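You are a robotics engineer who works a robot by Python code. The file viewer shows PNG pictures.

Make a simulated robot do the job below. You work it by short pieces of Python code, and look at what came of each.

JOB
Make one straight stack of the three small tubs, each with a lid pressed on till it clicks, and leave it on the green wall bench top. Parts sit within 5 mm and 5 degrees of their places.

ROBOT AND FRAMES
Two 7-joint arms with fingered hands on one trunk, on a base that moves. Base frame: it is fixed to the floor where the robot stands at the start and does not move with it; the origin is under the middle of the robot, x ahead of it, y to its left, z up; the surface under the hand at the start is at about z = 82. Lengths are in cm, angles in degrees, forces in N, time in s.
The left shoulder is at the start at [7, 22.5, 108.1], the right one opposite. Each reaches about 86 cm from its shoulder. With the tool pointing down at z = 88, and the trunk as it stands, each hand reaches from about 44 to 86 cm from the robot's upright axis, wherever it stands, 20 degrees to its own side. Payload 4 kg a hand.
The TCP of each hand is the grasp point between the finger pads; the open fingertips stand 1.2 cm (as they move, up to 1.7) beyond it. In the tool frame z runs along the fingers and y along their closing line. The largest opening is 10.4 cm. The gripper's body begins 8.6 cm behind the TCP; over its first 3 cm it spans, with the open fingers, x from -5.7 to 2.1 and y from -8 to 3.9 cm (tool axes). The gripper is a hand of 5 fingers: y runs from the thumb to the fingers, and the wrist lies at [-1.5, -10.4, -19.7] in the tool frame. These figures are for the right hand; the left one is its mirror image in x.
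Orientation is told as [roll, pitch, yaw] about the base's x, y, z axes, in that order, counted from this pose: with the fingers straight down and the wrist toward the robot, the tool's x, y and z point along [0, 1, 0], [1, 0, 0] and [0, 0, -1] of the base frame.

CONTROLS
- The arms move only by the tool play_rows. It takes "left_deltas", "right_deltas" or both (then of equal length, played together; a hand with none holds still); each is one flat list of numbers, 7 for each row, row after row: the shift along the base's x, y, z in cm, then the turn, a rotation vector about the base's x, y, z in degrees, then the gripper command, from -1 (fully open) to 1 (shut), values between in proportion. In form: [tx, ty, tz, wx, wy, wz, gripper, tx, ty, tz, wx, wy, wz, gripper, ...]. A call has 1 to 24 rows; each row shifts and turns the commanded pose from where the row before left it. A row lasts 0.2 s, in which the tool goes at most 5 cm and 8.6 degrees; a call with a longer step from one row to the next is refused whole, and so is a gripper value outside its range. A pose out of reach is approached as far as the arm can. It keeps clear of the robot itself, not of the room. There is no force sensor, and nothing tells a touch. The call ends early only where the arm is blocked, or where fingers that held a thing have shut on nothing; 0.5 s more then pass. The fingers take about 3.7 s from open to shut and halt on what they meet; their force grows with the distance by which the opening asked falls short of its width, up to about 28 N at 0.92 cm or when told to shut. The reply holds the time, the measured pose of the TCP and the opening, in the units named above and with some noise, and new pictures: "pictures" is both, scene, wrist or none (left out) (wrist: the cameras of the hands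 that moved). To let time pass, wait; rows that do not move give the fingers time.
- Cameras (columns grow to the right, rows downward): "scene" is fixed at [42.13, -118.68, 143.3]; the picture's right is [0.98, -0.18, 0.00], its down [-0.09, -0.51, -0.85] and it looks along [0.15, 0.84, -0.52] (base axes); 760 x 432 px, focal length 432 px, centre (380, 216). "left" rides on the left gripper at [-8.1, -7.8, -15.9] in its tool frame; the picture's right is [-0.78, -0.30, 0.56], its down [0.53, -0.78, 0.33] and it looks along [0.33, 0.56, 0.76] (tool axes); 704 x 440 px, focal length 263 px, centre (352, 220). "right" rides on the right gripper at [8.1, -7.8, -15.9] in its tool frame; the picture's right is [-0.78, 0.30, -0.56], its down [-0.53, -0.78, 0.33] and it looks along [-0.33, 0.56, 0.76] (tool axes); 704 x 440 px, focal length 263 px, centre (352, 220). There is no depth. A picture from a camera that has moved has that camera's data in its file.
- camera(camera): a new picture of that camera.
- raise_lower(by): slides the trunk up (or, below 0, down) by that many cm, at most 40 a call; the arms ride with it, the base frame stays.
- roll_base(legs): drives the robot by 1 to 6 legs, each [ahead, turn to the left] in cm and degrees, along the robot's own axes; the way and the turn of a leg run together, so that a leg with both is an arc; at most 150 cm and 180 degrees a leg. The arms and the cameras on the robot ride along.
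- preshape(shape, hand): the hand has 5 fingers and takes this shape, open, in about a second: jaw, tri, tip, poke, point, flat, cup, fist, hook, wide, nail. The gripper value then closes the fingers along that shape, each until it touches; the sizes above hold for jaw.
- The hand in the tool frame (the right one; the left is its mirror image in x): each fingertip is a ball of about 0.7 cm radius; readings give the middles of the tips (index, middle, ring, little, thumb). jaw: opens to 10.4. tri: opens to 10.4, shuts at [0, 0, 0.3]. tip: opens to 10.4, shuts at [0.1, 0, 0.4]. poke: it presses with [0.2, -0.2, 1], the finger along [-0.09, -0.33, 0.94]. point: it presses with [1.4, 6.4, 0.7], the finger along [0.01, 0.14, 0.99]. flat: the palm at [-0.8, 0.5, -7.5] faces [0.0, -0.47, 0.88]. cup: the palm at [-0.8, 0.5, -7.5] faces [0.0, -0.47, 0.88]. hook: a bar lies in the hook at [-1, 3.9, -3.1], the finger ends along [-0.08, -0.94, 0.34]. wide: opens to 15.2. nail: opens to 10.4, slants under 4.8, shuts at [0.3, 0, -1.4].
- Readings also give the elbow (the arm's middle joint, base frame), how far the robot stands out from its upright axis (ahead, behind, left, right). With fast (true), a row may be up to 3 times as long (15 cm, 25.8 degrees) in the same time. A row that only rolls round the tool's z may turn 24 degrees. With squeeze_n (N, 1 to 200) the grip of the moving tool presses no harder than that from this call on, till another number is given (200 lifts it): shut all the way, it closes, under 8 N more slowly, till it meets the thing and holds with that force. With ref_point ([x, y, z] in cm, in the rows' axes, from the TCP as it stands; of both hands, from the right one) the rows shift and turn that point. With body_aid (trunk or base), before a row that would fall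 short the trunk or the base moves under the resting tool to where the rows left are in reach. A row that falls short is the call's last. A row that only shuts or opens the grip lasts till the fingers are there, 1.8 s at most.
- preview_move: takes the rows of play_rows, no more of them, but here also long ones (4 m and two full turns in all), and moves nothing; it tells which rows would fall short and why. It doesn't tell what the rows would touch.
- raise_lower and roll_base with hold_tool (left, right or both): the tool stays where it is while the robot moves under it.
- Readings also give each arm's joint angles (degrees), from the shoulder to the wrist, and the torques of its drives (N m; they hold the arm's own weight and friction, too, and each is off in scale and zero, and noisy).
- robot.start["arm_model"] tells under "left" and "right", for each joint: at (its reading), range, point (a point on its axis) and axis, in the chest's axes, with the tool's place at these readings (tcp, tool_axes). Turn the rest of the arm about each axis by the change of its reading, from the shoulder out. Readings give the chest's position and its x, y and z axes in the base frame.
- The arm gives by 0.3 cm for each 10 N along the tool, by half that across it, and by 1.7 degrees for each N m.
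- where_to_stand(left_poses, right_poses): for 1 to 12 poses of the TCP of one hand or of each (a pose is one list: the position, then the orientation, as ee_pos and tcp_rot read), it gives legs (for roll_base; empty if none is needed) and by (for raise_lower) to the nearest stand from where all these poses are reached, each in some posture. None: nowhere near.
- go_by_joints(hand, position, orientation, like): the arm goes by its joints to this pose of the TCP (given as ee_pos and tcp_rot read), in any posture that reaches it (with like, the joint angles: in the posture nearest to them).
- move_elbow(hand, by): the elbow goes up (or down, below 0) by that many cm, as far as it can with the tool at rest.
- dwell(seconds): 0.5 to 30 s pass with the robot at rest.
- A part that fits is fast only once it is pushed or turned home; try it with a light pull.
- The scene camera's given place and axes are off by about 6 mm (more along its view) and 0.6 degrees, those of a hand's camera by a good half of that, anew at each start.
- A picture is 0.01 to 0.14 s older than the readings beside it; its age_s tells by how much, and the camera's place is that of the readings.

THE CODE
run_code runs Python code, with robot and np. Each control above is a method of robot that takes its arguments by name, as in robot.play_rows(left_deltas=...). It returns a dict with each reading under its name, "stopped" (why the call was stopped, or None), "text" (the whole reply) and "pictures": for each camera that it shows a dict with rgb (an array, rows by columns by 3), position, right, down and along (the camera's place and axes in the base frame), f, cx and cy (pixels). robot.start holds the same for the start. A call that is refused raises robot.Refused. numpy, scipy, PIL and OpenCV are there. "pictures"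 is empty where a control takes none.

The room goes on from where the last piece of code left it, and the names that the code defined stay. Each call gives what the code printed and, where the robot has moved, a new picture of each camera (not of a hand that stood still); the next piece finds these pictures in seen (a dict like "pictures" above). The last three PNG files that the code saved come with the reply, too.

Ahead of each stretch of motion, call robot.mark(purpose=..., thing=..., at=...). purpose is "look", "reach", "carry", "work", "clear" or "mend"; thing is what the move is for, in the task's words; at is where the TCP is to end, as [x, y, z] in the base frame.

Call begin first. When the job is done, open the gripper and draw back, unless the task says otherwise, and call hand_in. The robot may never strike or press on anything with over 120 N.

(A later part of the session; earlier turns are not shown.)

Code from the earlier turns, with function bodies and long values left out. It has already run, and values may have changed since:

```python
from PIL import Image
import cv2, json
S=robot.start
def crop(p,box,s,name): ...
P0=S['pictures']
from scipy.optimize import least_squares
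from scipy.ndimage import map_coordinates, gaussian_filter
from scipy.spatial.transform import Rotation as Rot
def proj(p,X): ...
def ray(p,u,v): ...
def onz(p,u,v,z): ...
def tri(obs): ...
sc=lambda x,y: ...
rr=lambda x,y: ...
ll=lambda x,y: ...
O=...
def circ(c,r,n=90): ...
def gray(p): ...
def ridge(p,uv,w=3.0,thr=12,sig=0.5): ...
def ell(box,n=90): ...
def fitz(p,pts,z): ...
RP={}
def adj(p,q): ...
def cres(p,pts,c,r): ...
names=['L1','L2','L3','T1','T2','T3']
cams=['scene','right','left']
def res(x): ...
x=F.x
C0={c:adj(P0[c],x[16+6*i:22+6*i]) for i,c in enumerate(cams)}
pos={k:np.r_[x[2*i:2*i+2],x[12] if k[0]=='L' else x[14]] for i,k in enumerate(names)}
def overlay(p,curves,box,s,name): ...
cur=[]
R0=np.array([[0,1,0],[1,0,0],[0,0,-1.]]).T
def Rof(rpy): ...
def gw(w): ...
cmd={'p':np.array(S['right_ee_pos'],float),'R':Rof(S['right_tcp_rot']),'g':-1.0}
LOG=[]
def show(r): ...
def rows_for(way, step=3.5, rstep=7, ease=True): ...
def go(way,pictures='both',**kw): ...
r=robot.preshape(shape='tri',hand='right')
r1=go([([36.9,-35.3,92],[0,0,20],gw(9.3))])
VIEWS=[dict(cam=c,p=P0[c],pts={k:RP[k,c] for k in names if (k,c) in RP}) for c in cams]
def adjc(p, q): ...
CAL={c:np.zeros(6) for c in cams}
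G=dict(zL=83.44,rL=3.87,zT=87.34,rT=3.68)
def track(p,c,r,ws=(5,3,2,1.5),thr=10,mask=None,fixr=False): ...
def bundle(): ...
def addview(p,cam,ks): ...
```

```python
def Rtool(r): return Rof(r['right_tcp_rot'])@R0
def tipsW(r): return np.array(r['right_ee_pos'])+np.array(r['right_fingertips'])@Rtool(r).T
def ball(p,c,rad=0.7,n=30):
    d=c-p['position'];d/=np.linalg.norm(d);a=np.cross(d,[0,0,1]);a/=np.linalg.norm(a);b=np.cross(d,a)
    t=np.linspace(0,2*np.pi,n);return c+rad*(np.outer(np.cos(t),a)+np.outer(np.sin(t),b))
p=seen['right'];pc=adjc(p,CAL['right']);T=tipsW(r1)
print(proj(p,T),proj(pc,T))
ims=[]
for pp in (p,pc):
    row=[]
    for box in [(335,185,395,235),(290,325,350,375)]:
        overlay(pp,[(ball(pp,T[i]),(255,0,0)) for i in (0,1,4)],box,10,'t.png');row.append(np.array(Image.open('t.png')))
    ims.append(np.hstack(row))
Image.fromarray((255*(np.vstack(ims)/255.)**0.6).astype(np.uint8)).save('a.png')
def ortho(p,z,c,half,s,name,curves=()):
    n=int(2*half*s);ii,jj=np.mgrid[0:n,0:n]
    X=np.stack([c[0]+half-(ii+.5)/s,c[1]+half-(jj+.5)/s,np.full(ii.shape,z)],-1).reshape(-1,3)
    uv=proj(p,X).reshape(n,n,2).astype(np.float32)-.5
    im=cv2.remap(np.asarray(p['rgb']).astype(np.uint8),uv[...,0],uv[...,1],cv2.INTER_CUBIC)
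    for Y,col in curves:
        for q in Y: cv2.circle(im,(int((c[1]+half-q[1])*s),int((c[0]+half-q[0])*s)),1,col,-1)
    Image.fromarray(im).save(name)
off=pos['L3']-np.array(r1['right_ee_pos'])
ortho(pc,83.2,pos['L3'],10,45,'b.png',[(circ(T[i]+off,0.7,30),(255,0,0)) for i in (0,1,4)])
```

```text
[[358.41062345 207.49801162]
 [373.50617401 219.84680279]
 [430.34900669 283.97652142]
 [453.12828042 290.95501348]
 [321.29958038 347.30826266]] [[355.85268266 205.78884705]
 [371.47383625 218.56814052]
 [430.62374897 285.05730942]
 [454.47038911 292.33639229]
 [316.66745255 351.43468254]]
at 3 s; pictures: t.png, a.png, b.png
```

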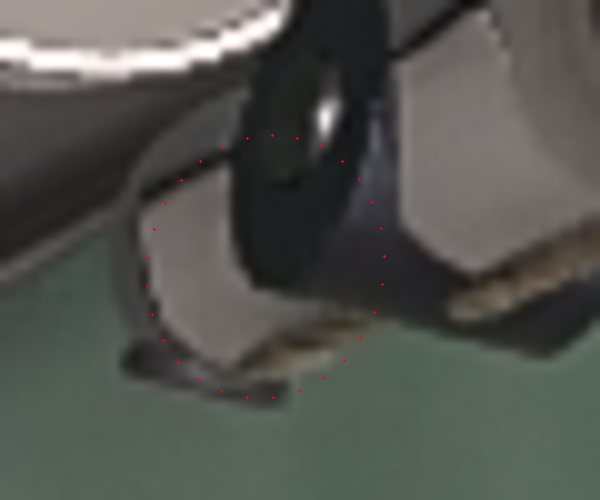

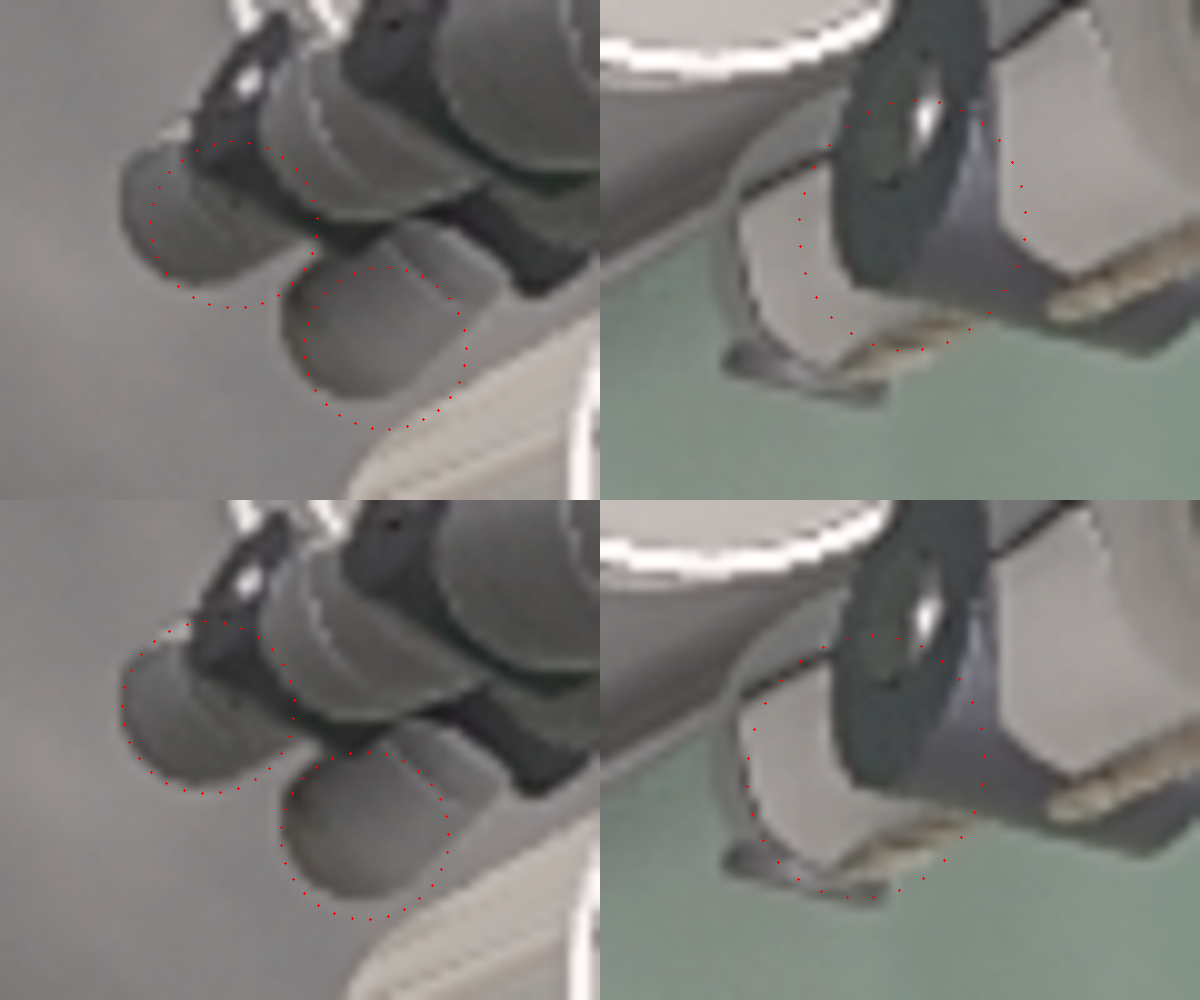

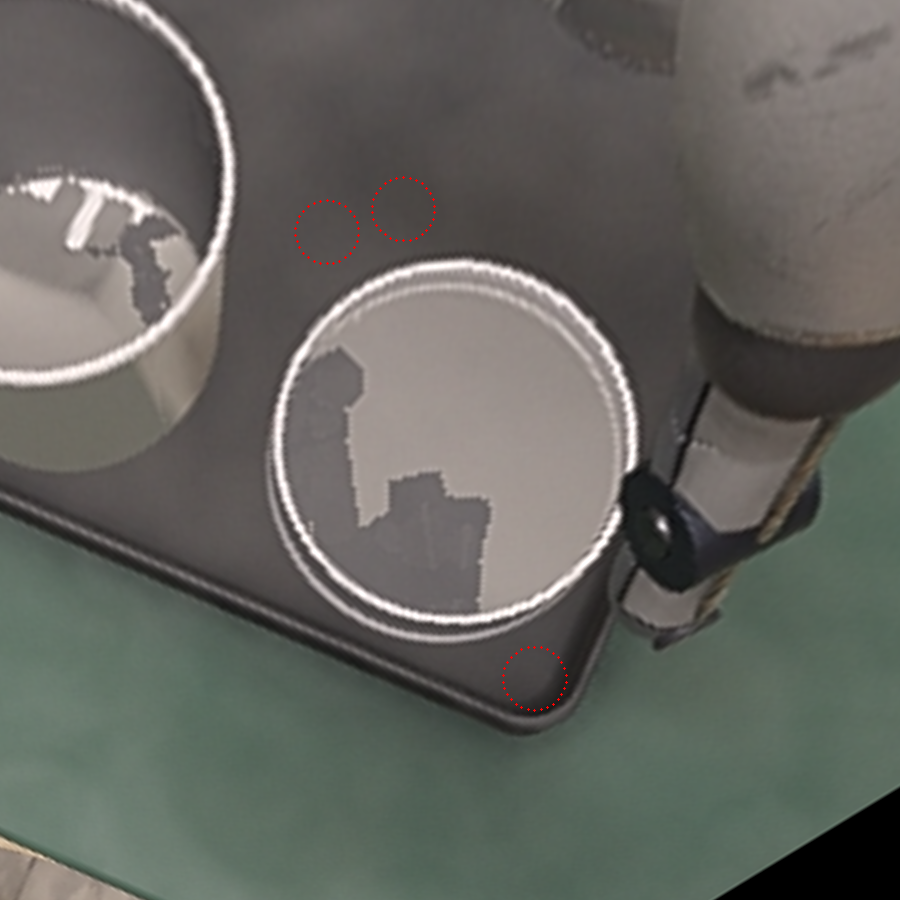

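```python
TIPOBS=[(VIEWS[3]['p'],T[0],(354.6,206.0),1.0),(VIEWS[3]['p'],T[1],(370.6,217.4),1.0),(VIEWS[3]['p'],T[4],(315.5,350.5),2.0)]
def bundle():
    nv=len(VIEWS)
    def res(x):
        out=[]
        for j,V in enumerate(VIEWS):
            i=cams.index(V['cam']);p=adjc(V['p'],x[16+6*i:22+6*i]+x[34+6*j:40+6*j])
            for k,pts in V['pts'].items():
                n=names.index(k);z,r=(x[12],x[13]) if k[0]=='L' else (x[14],x[15])
                out.append(cres(p,pts,np.array([x[2*n],x[2*n+1],z]),r)/(0.6 if k[0]=='L' else 0.4))
            out.append(x[34+6*j:40+6*j]/np.array([.03]*3+[.06]*3))
        for p,X,uv,s in TIPOBS: out.append((proj(adjc(p,x[22:28]),X)[0]-uv)/s)
        for i,c in enumerate(cams): out.append(x[16+6*i:22+6*i]/((0.5 if c=='scene' else 0.28)*np.array([1,1,2.2,1,1,1])))
        return np.concatenate(out)
    x0=np.r_[np.concatenate([pos[k][:2] for k in names]),G['zL'],G['rL'],G['zT'],G['rT'],np.concatenate([CAL[c] for c in cams]),np.zeros(6*nv)]
    F=least_squares(res,x0,loss='soft_l1',f_scale=2);x=F.x;sd=np.sqrt(np.diag(np.linalg.inv(F.jac.T@F.jac)))
    G.update(zL=x[12],rL=x[13],zT=x[14],rT=x[15])
    for i,k in enumerate(names): pos[k]=np.r_[x[2*i:2*i+2],x[12] if k[0]=='L' else x[14]];print(k,pos[k].round(2),sd[2*i:2*i+2].round(2))
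    for i,c in enumerate(cams): CAL[c]=x[16+6*i:22+6*i];print(c,CAL[c].round(2),sd[16+6*i:22+6*i].round(2))
    print(x[12:16].round(3),sd[12:16].round(3),np.std(F.fun))
bundle()
r2=go([([*pos['L3'][:2],86.0],[0,0,17],gw(8.8))])
addview(r2['pictures']['right'],'right',['L1','T1','T2']);bundle()
crop(r2['pictures']['right'],(230,140,450,380),5,'a.png')
crop(r2['pictures']['scene'],(240,190,380,300),7,'b.png')
print(r2['right_elbow'])
```

```text
L1 [ 48.12 -13.72  83.76] [0.15 0.09]
L2 [ 56.51 -33.65  83.76] [0.15 0.09]
L3 [ 37.14 -35.74  83.76] [0.11 0.07]
T1 [ 58.02 -22.15  87.63] [0.15 0.09]
T2 [ 40.38 -27.11  87.63] [0.12 0.07]
T3 [ 49.42 -41.01  87.63] [0.13 0.08]
scene [ 0.47 -0.37  0.23  0.09 -0.04  0.57] [0.27 0.2  0.24 0.09 0.15 0.11]
right [ 0.2   0.13  0.69 -0.02  0.29  0.07] [0.06 0.07 0.17 0.11 0.08 0.12]
left [ 0.02  0.07 -0.55  0.22  0.1  -0.1 ] [0.15 0.16 0.19 0.18 0.18 0.15]
[83.759  3.859 87.627  3.663] [0.178 0.01  0.171 0.009] 0.27712459187775923
t 3.7 stop None pos [37.15, -35.79, 85.89] rot [0.1, -0.2, 17.1] w 8.61 cmd [ 37.14 -35.74  86.  ]
  tips [[0.88, 4.99, 0.39], [-0.83, 4.97, 0.38], [-2.52, -0.77, -5.46], [-3.73, -0.79, -6.22], [0.01, -5.07, 0.23]]
  q [-14.6, 49.8, 33.7, 136.9, 66.1, -89.4, 4.7] tau [2.98, 9.05, 6.75, 2.26, -0.15, 0.63, 0.04] chest [0.1, -0.08, 108.06]
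L1 70 [ 48.32 -13.73  83.76] 3.88
T1 99 [ 58.25 -22.17  87.63] 3.69
T2 120 [ 40.55 -27.15  87.63] 3.67
L1 [ 48.15 -13.76  83.83] [0.14 0.08]
L2 [ 56.52 -33.69  83.83] [0.14 0.09]
L3 [ 37.15 -35.74  83.83] [0.11 0.07]
T1 [ 58.04 -22.19  87.69] [0.14 0.09]
T2 [ 40.4  -27.12  87.69] [0.12 0.07]
T3 [ 49.42 -41.02  87.69] [0.12 0.08]
scene [ 0.4  -0.42  0.23  0.08  0.01  0.62] [0.26 0.19 0.22 0.09 0.15 0.11]
right [ 0.17  0.09  0.62 -0.11  0.36  0.11] [0.05 0.06 0.16 0.1  0.07 0.12]
left [ 0.02  0.05 -0.56  0.27  0.13 -0.08] [0.15 0.16 0.19 0.18 0.18 0.14]
[83.828  3.856 87.691  3.662] [0.164 0.009 0.158 0.008] 0.2997145271561616
[3.51, -48.26, 87.79]
at 4 s; pictures: scene, right, a.png, b.png
```

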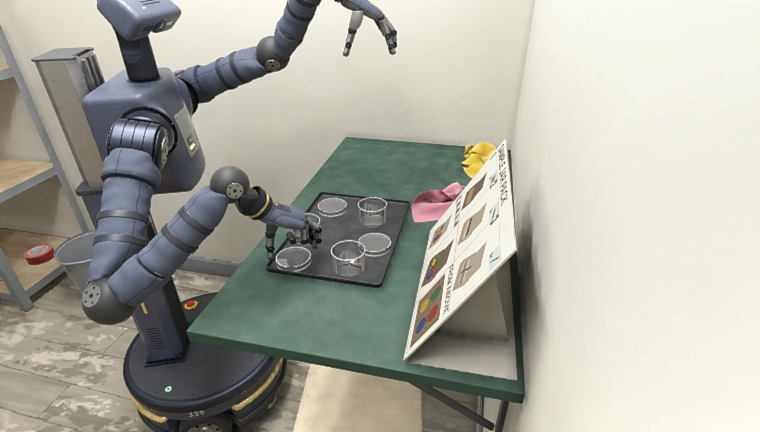

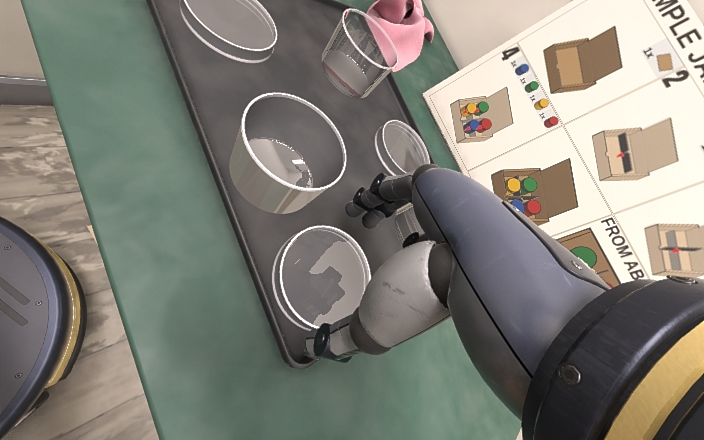

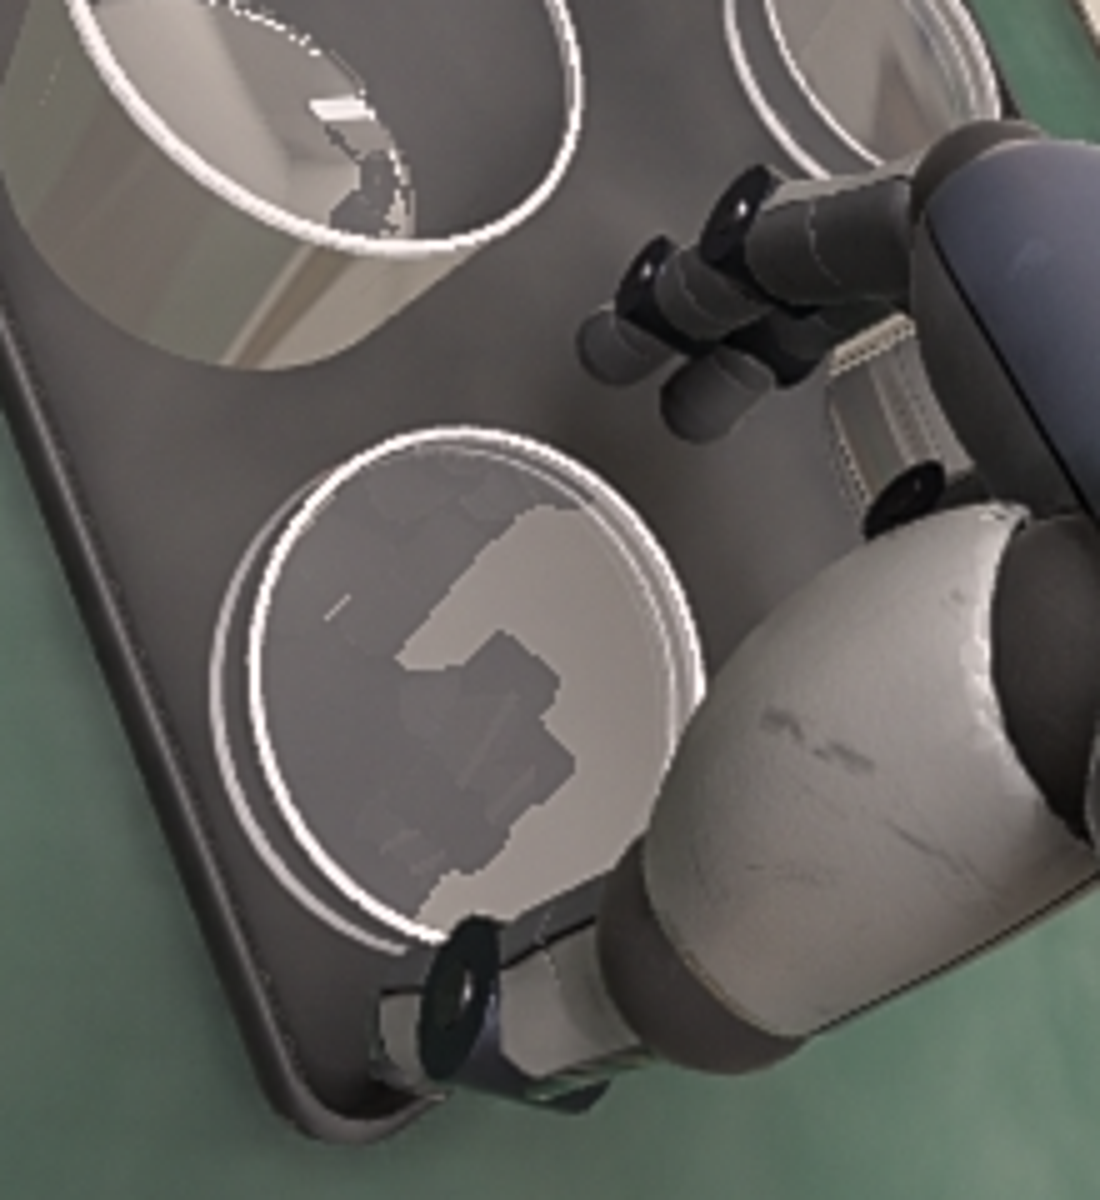

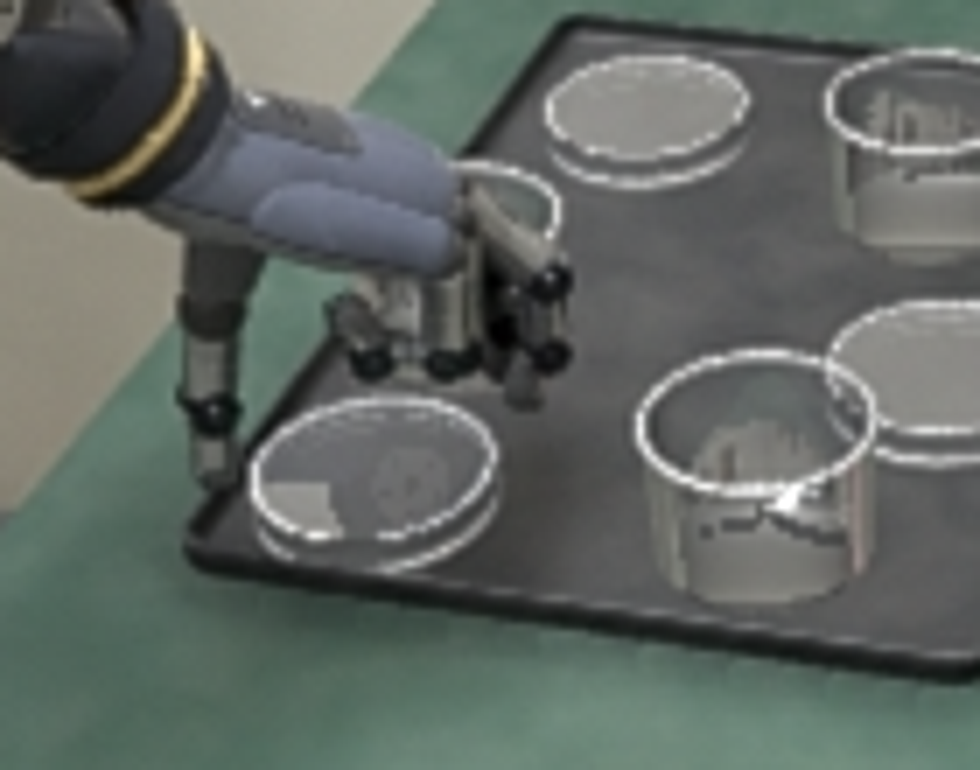

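```python
r3=go([([37.2,-35.7,83.82],None,None,1.0)],pictures='wrist')
if r3['stopped'] is None and r3['right_ee_pos'][2]<83.95:
    r4=go([(cmd['p'],None,1.0)],squeeze_n=22)
    crop(r4['pictures']['right'],(230,140,450,380),5,'a.png')
    crop(r4['pictures']['scene'],(240,190,380,300),7,'b.png')
```

```text
t 4.8 stop None pos [37.23, -35.7, 83.77] rot [0.1, -0.2, 17.1] w 8.73 cmd [ 37.2  -35.7   83.82]
  tips [[0.92, 5.04, 0.42], [-0.87, 5.17, 0.38], [-2.52, -0.77, -5.46], [-3.73, -0.79, -6.22], [-0.04, -5.18, 0.36]]
  q [-16.8, 47.5, 32.0, 136.4, 62.9, -86.8, 2.7] tau [2.76, 7.83, 6.51, 2.58, 0.02, 0.71, -0.01] chest [0.11, -0.08, 108.05]
t 6.1 stop None pos [37.23, -35.72, 83.8] rot [0.1, -0.2, 17.1] w 7.57 cmd [ 37.2  -35.7   83.82]
  tips [[0.89, 4.4, 0.42], [-0.97, 4.56, 0.35], [-2.54, -0.72, -5.94], [-3.49, -0.8, -6.63], [0.11, -4.38, 0.27]]
  q [-16.7, 47.5, 32.0, 136.4, 63.0, -86.8, 2.6] tau [3.32, 8.46, 6.07, 2.68, -0.01, 0.57, 0.02] chest [0.11, -0.08, 108.05]
at 6 s; pictures: scene, right, a.png, b.png
```

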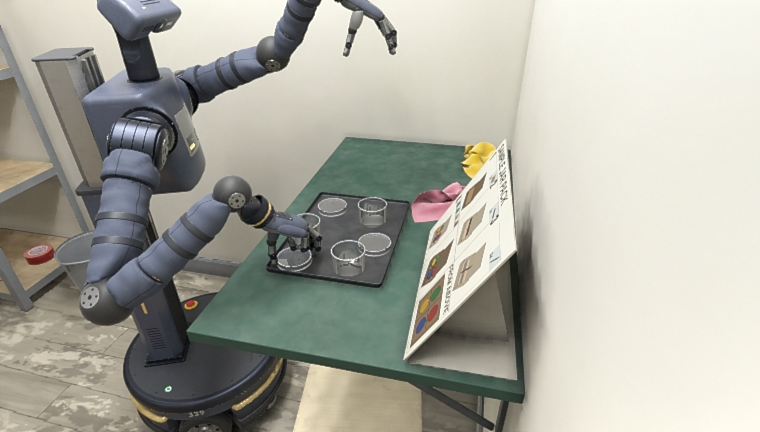

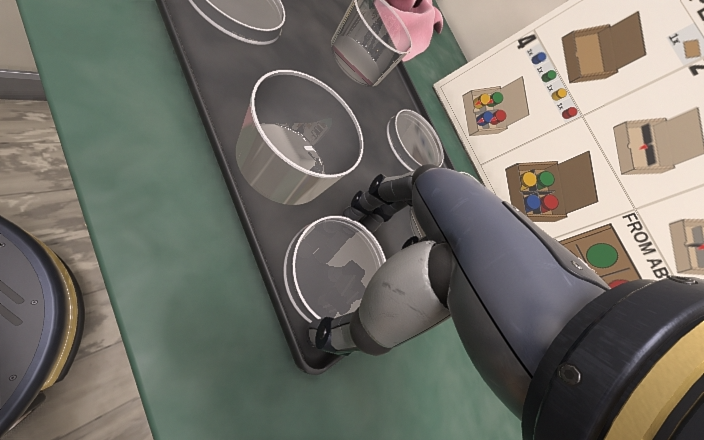

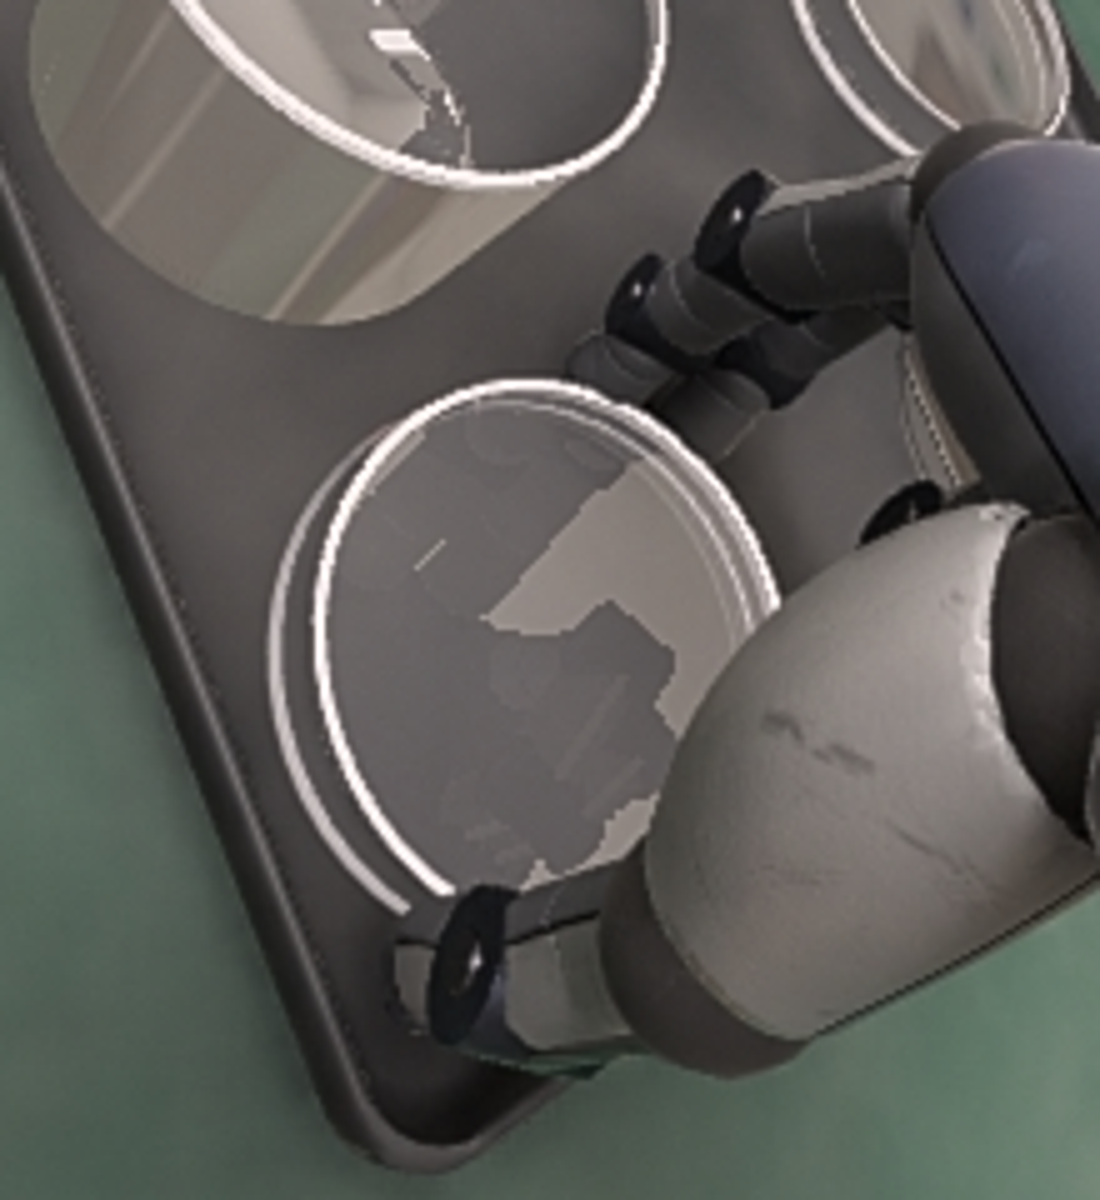

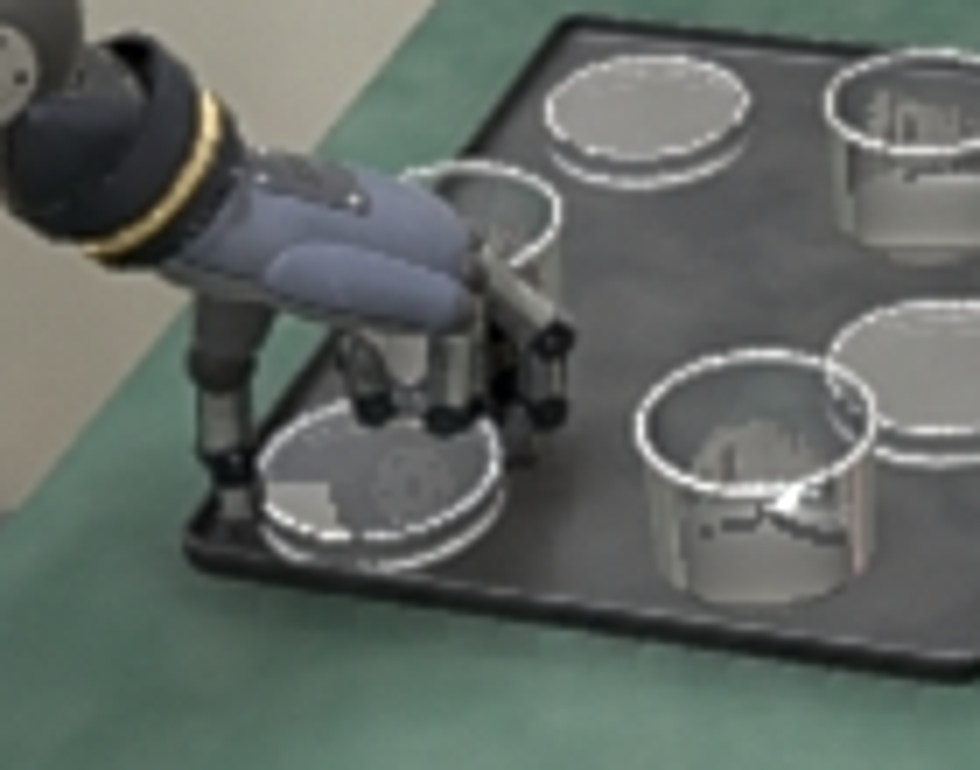

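```python
from matplotlib.path import Path
```

```text
Traceback (most recent call last):
  File "code10", line 2, in <module>
    from matplotlib.path import Path
ModuleNotFoundError: No module named 'matplotlib'
at 6 s; pictures: none, as the robot has not moved
```

```python
HANDPOLY=np.array([(305,322),(328,314),(356,308),(364,284),(383,260),(406,243),(412,165),(704,165),(704,440),(300,440)],np.float32)
def free(pts): return np.array([cv2.pointPolygonTest(HANDPOLY,(float(u),float(v)),True)<-1.5 for u,v in pts],bool)
def circ5(q,r,n=120,dz=0):
    R=Rot.from_rotvec(np.radians([q[3],q[4],0])).as_matrix()
    return q[:3]+circ([0,0,dz],r,n)@R.T
def cres5(p,pts,q,r,dz=0):
    R=Rot.from_rotvec(np.radians([q[3],q[4],0])).as_matrix()
    d=dict(p);d['position']=R.T@(p['position']-q[:3])
    for a in('right','down','along'):d[a]=R.T@p[a]
    return cres(d,pts,np.array([0,0,dz]),r)
def fit5(p,q,r,ws=(3,2,1.5,1.2),mask=free,thr=15):
    q=np.array(q,float)
    for w in ws:
        pts=ridge(p,proj(p,circ5(q,r,160)),w,thr=thr)
        if mask: pts=pts[mask(pts)]
        F=least_squares(lambda y:cres5(p,pts,y,r),q,loss='soft_l1',f_scale=0.2);q=F.x
    return q,len(pts),float(np.median(abs(F.fun)))
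def rc(r): return adjc(r['pictures']['right'],CAL['right'])
for r in (r2,r3,r4):
    q,n,e=fit5(rc(r),[*pos['L3'],0,0],G['rL']);print(q.round(2),n,round(e,2),'rel',(q[:3]-r['right_ee_pos']).round(2))
rel=q[:3]-r4['right_ee_pos']
tg=np.r_[pos['T3'][:2]-rel[:2],90.3]
robot.mark(purpose='carry',thing='first lid',at=[tg[0],tg[1],88])
r5=go([([37.4,-35.7,86],None,None,1.2),([40,-36.9,90],None,None,2.6),([45,-39.1,91],None,None,3),(tg,None,None,2.5)])
q,n,e=fit5(rc(r5),[*(r5['right_ee_pos']+rel),0,0],G['rL']);print(q.round(2),n,round(e,2),'rel',(q[:3]-r5['right_ee_pos']).round(2))
overlay(rc(r5),[(circ5(q,G['rL'],40),(255,0,0)),(circ(pos['T3'],G['rT'],40),(0,255,0))],(250,190,410,350),7,'a.png')
crop(r5['pictures']['scene'],(280,190,420,300),7,'b.png')
```

```text
[ 3.721e+01 -3.576e+01  8.385e+01  3.000e-02 -6.000e-02] 104 0.1 rel [ 0.06  0.03 -2.04]
[ 3.718e+01 -3.568e+01  8.386e+01  1.100e-01  4.000e-02] 94 0.09 rel [-0.05  0.02  0.09]
[ 37.35 -35.6   83.86  -0.11   0.11] 96 0.1 rel [0.12 0.12 0.06]
t 8.2 stop None pos [49.25, -41.2, 90.31] rot [0.1, 0.0, 17.1] w 7.58 cmd [ 49.3  -41.14  90.3 ]
  tips [[0.89, 4.4, 0.42], [-0.97, 4.56, 0.35], [-2.51, -0.38, -6.61], [-3.67, -0.48, -7.1], [0.0, -4.36, 0.41]]
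  q [17.7, 65.9, 3.9, 109.6, 73.1, -81.2, 1.3] tau [7.21, 9.9, 9.11, 2.26, -0.14, 0.83, 0.09] chest [0.12, -0.09, 108.05]
[ 49.3  -41.16  90.41  -0.41   0.22] 95 0.08 rel [0.05 0.04 0.1 ]
at 8 s; pictures: scene, right, a.png, b.png
```

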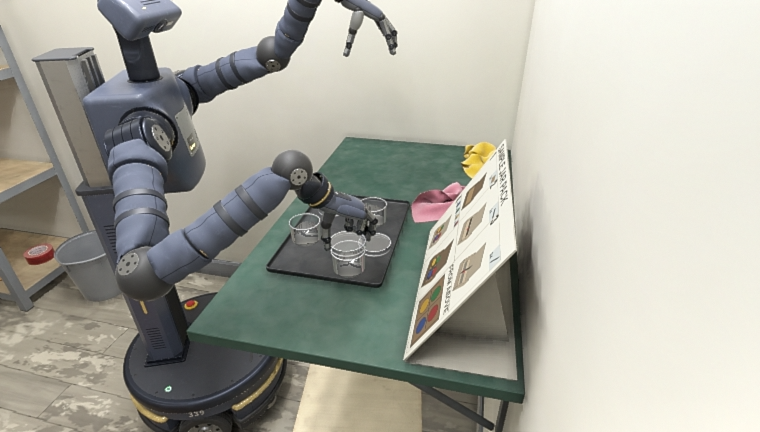

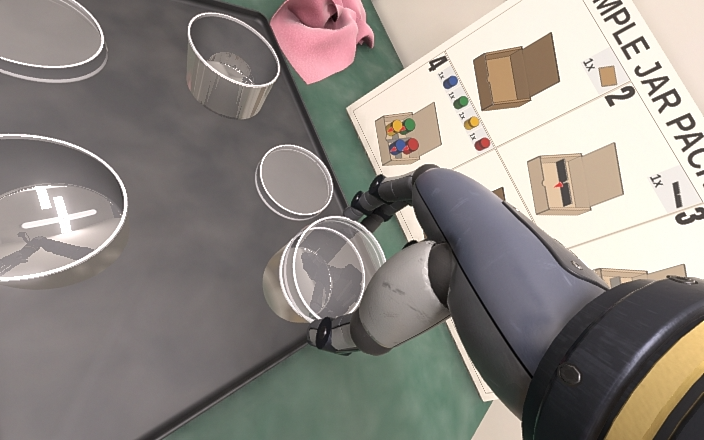

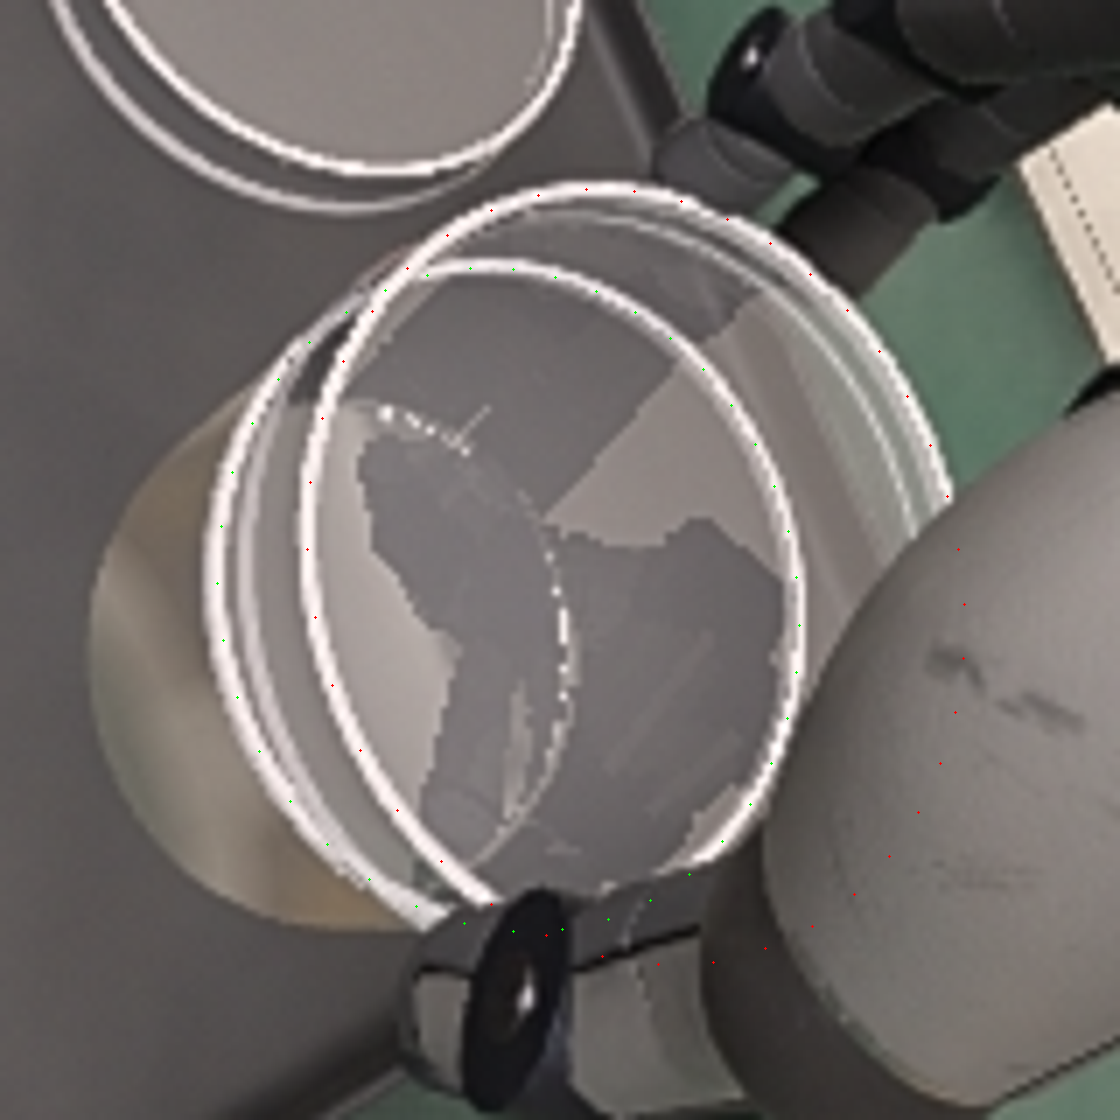

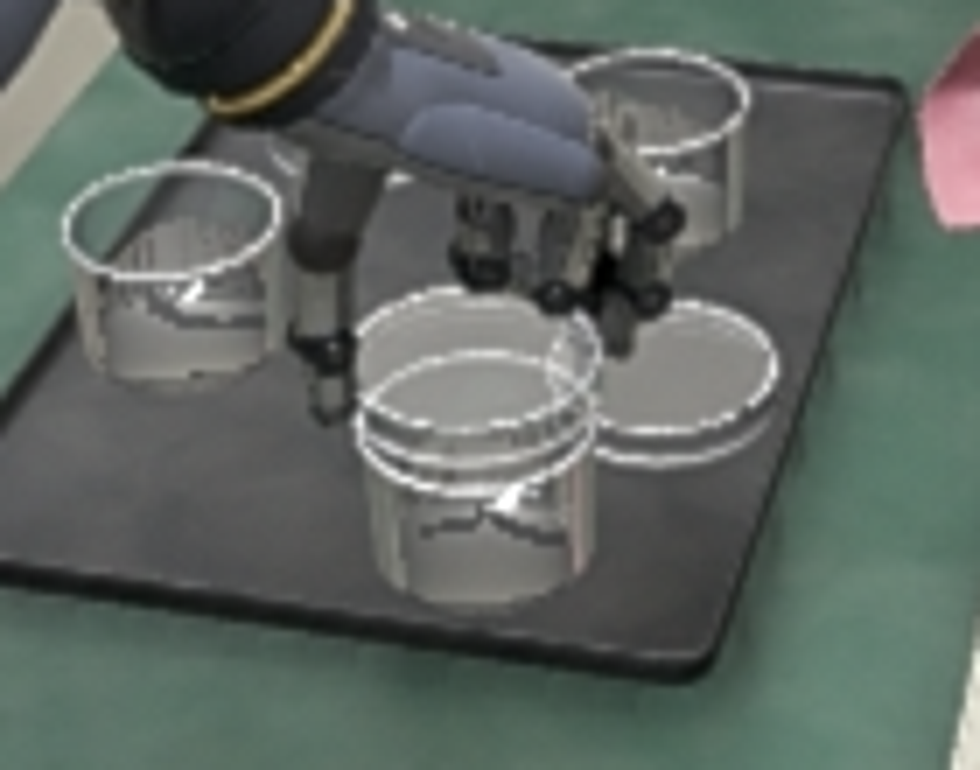

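```python
np.set_printoptions(suppress=True,linewidth=150)
def addview(p,cam,ks,ws=(3,2,1.5)):
    pc=adjc(p,CAL[cam]);d={}
    for k in ks:
        pts,c,r=track(pc,pos[k],G['r'+k[0]],ws=ws,mask=free if cam=='right' else None);print(k,len(pts),c.round(2),round(r,2));d[k]=pts
    VIEWS.append(dict(cam=cam,p=p,pts=d))
addview(r5['pictures']['right'],'right',['L2','T1','T2','T3'],ws=(2,1.5,1.2));bundle()
ql,n,e=fit5(rc(r5),[*(r5['right_ee_pos']+rel),0,0],G['rL']);print('lid',ql.round(2),n,e)
qt,n,e=fit5(rc(r5),[*pos['T3'],0,0],G['rT'],ws=(1.5,1.2,1));print('tub',qt.round(2),n,e)
pts,c,r_=track(rc(r5),pos['T3'],G['rT'],ws=(1.5,1.2),mask=free);print(c,r_)
# lower ring and inner ring of the held lid
def ringscan(p,q,side,hs,rs):
    g=gray(p);best=[]
    d=p['position'][:2]-q[:2];d/=np.linalg.norm(d)
    for h in hs:
        for r in rs:
            X=circ5(q,r,120,-h);X=X[side*((X[:,:2]-q[:2])@d)>0.1*r];uv=proj(p,X);uv=uv[free(uv)]
            best.append((np.percentile(map_coordinates(g,[uv[:,1]-.5,uv[:,0]-.5],order=1),35),h,r))
    return np.round(sorted(best)[-3:],2)
q4,_,_=fit5(rc(r4),[*pos['L3'],0,0],G['rL'])
print(ringscan(rc(r4),q4,1,np.arange(0.9,1.6,0.03),np.arange(3.7,4.05,0.02)))
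print(ringscan(rc(r5),np.r_[pos['L2'],0,0],1,np.arange(0.9,1.6,0.03),np.arange(3.7,4.05,0.02)))
print(r5['right_elbow'])
```

```text
L2 120 [ 56.54 -33.67  83.83] 3.86
T1 120 [ 58.09 -22.16  87.69] 3.67
T2 58 [ 40.42 -27.06  87.69] 3.68
T3 77 [ 49.44 -41.    87.69] 3.67
L1 [ 48.11 -13.73  83.86] [0.12 0.07]
L2 [ 56.48 -33.65  83.86] [0.12 0.07]
L3 [ 37.13 -35.73  83.86] [0.1  0.07]
T1 [ 58.   -22.16  87.72] [0.12 0.07]
T2 [ 40.38 -27.1   87.72] [0.1  0.06]
T3 [ 49.4  -40.99  87.72] [0.11 0.07]
scene [ 0.45 -0.47  0.27  0.08 -0.04  0.59] [0.23 0.18 0.19 0.09 0.13 0.1 ]
right [ 0.18  0.1   0.6  -0.07  0.31  0.05] [0.05 0.06 0.16 0.08 0.06 0.09]
left [ 0.01  0.07 -0.6   0.25  0.1  -0.08] [0.14 0.15 0.18 0.16 0.17 0.12]
[83.857  3.857 87.719  3.663] [0.152 0.007 0.148 0.006] 0.32401627272534217
lid [ 49.29 -41.15  90.44  -0.45   0.29] 95 0.08255311517454067
tub [ 49.44 -40.99  87.68  -0.36  -0.42] 106 0.09613819141877587
[ 49.41704637 -40.98699772  87.71931058] 3.671412686165867
[[180.76   1.53   3.86]
 [181.11   1.59   3.84]
 [181.19   1.5    3.86]]
[[163.64   1.5    3.88]
 [164.54   1.56   3.8 ]
 [165.34   1.44   3.9 ]]
[13.09, -52.6, 95.87]
at 8 s; pictures: none, as the robot has not moved
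```

```python
xy=cmd['p'][:2]+[0.12,0.15]
r6=go([([*xy,89.6],None,None,0.35),([*xy,88.4],None,None,0.4)])
ql,n,e=fit5(rc(r6),[*(r6['right_ee_pos']+rel),0,0],G['rL']);print('lid',ql.round(2),n,e,'rel',(ql[:3]-r6['right_ee_pos']).round(2))
overlay(rc(r6),[(circ5(ql,G['rL'],40),(255,0,0)),(circ(pos['T3'],G['rT'],40),(0,255,0))],(250,190,410,350),7,'a.png')
crop(r6['pictures']['scene'],(300,210,400,290),10,'b.png')
```

```text
t 9.7 stop None pos [49.44, -40.9, 88.38] rot [0.0, -0.3, 17.0] w 7.58 cmd [ 49.42 -40.99  88.4 ]
  tips [[0.89, 4.4, 0.42], [-0.97, 4.56, 0.35], [-2.51, -0.38, -6.61], [-3.67, -0.48, -7.1], [0.0, -4.36, 0.41]]
  q [14.7, 64.8, 4.3, 109.9, 71.3, -78.9, 0.9] tau [7.09, 9.62, 9.45, 2.13, -0.09, 0.77, -0.01] chest [0.11, -0.09, 108.05]
lid [ 47.72 -40.51  91.14   2.16  12.6 ] 46 0.3049242554374208 rel [-1.72  0.39  2.76]
at 10 s; pictures: scene, right, a.png, b.png
```

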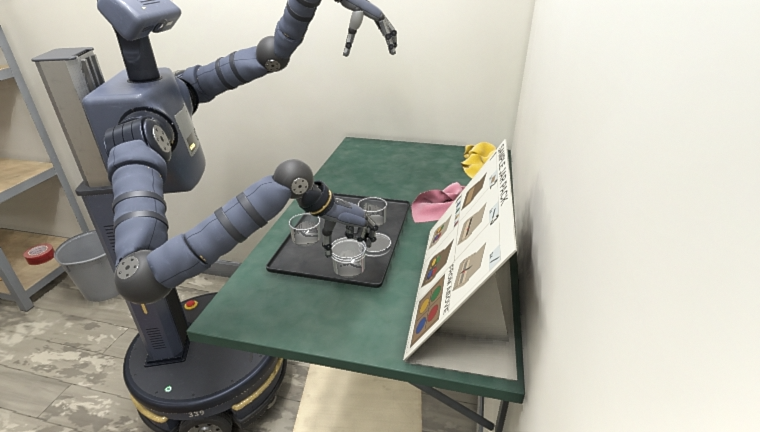

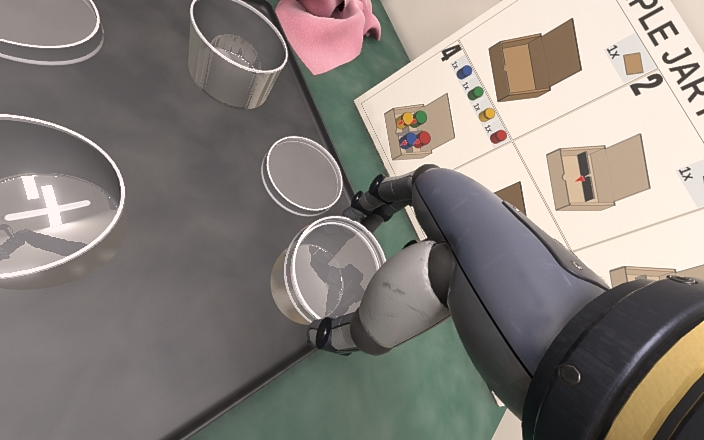

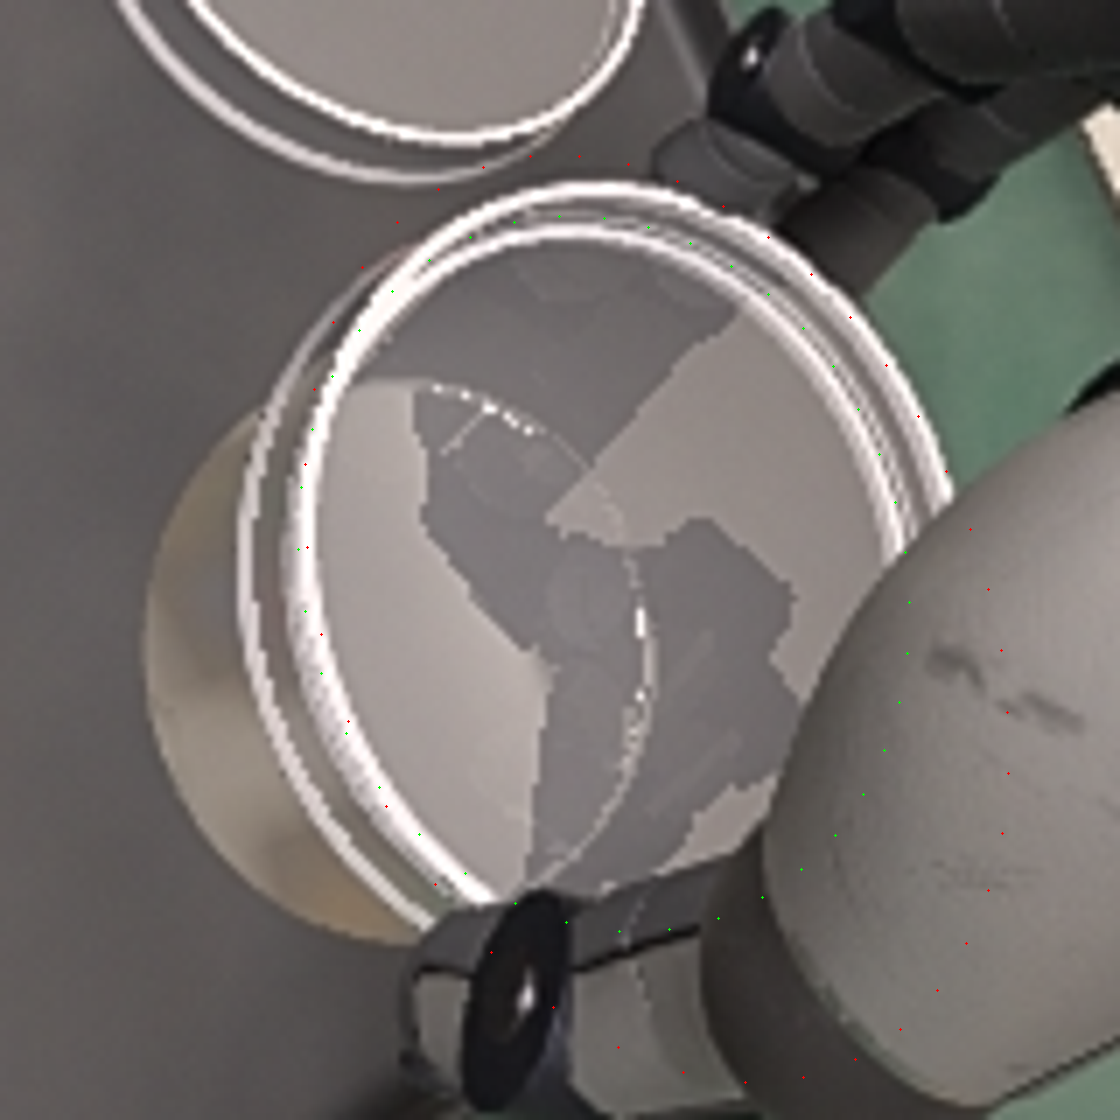

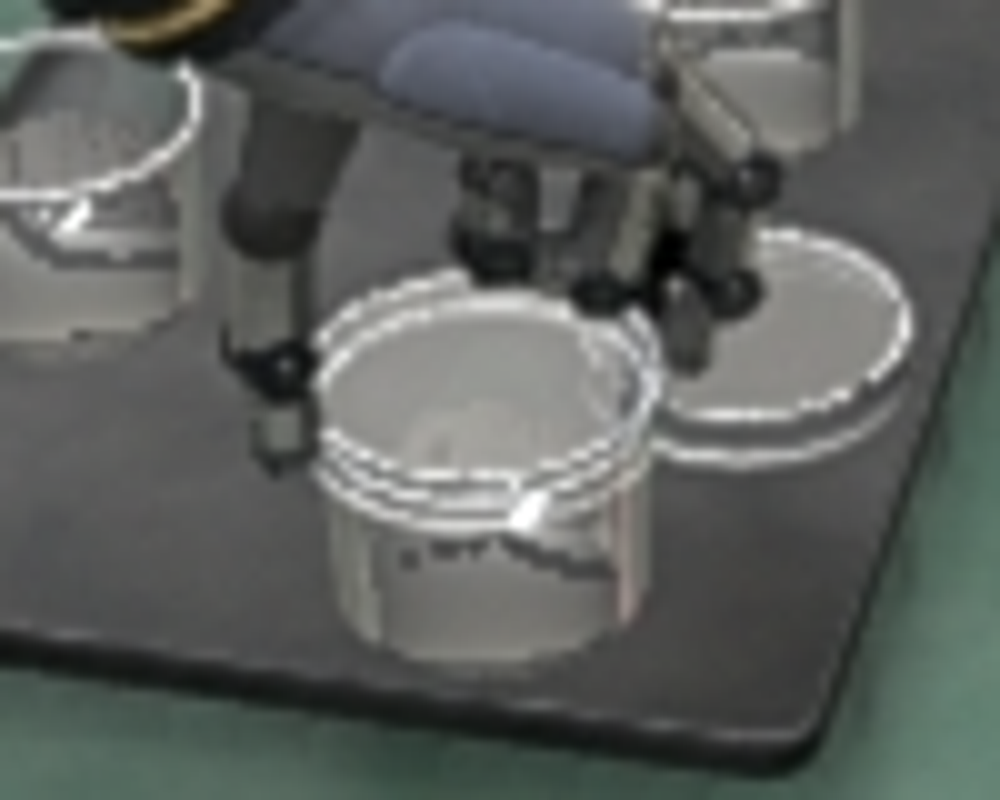

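```python
AM=S['arm_model']['right']
def fk(q):
    pts=np.array(AM['point'],float);ax=np.array(AM['axis'],float);tcp=np.array(AM['tcp'],float)
    for i in range(7):
        R=Rot.from_rotvec(ax[i]/np.linalg.norm(ax[i])*np.radians(q[i]-AM['at'][i])).as_matrix()
        pts[i+1:]=pts[i]+(pts[i+1:]-pts[i])@R.T;ax[i+1:]=ax[i+1:]@R.T;tcp=pts[i]+R@(tcp-pts[i])
    return tcp,np.cross(ax,tcp-pts)/100
def force(r,ref):
    t,J=fk(r['right_joint angles']);d=np.array(r['right_joint torques'])-ref['right_joint torques']
    w=1/np.array([.6,.6,.4,.4,.1,.1,.1])
    return np.linalg.lstsq(J*w[:,None],d*w,rcond=None)[0].round(1)
print(fk(r6['right_joint angles'])[0]+r6['chest position'])
robot.mark(purpose='work',thing='first lid',at=[*xy,87.8])
r7=go([([*xy,87.6],None,None,0.2)])
print('F',force(r7,r6))
crop(r7['pictures']['right'],(250,190,410,350),7,'a.png')
crop(r7['pictures']['scene'],(300,210,400,290),10,'b.png')
```

```text
[ 49.48716457 -41.08822869  88.50217964]
t 10.7 stop None pos [49.48, -40.95, 88.05] rot [-0.1, -0.4, 17.0] w 7.56 cmd [ 49.42 -40.99  87.6 ]
  tips [[0.89, 4.4, 0.42], [-0.97, 4.56, 0.35], [-2.51, -0.38, -6.61], [-3.67, -0.48, -7.1], [0.02, -4.51, 0.32]]
  q [14.0, 64.5, 4.4, 109.9, 70.8, -78.3, 0.7] tau [4.2, 8.57, 5.96, 1.44, -0.14, 0.13, -0.03] chest [-0.01, 0.14, 107.93]
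F [ 1.   0.7 -8.3]
at 11 s; pictures: scene, right, a.png, b.png
```

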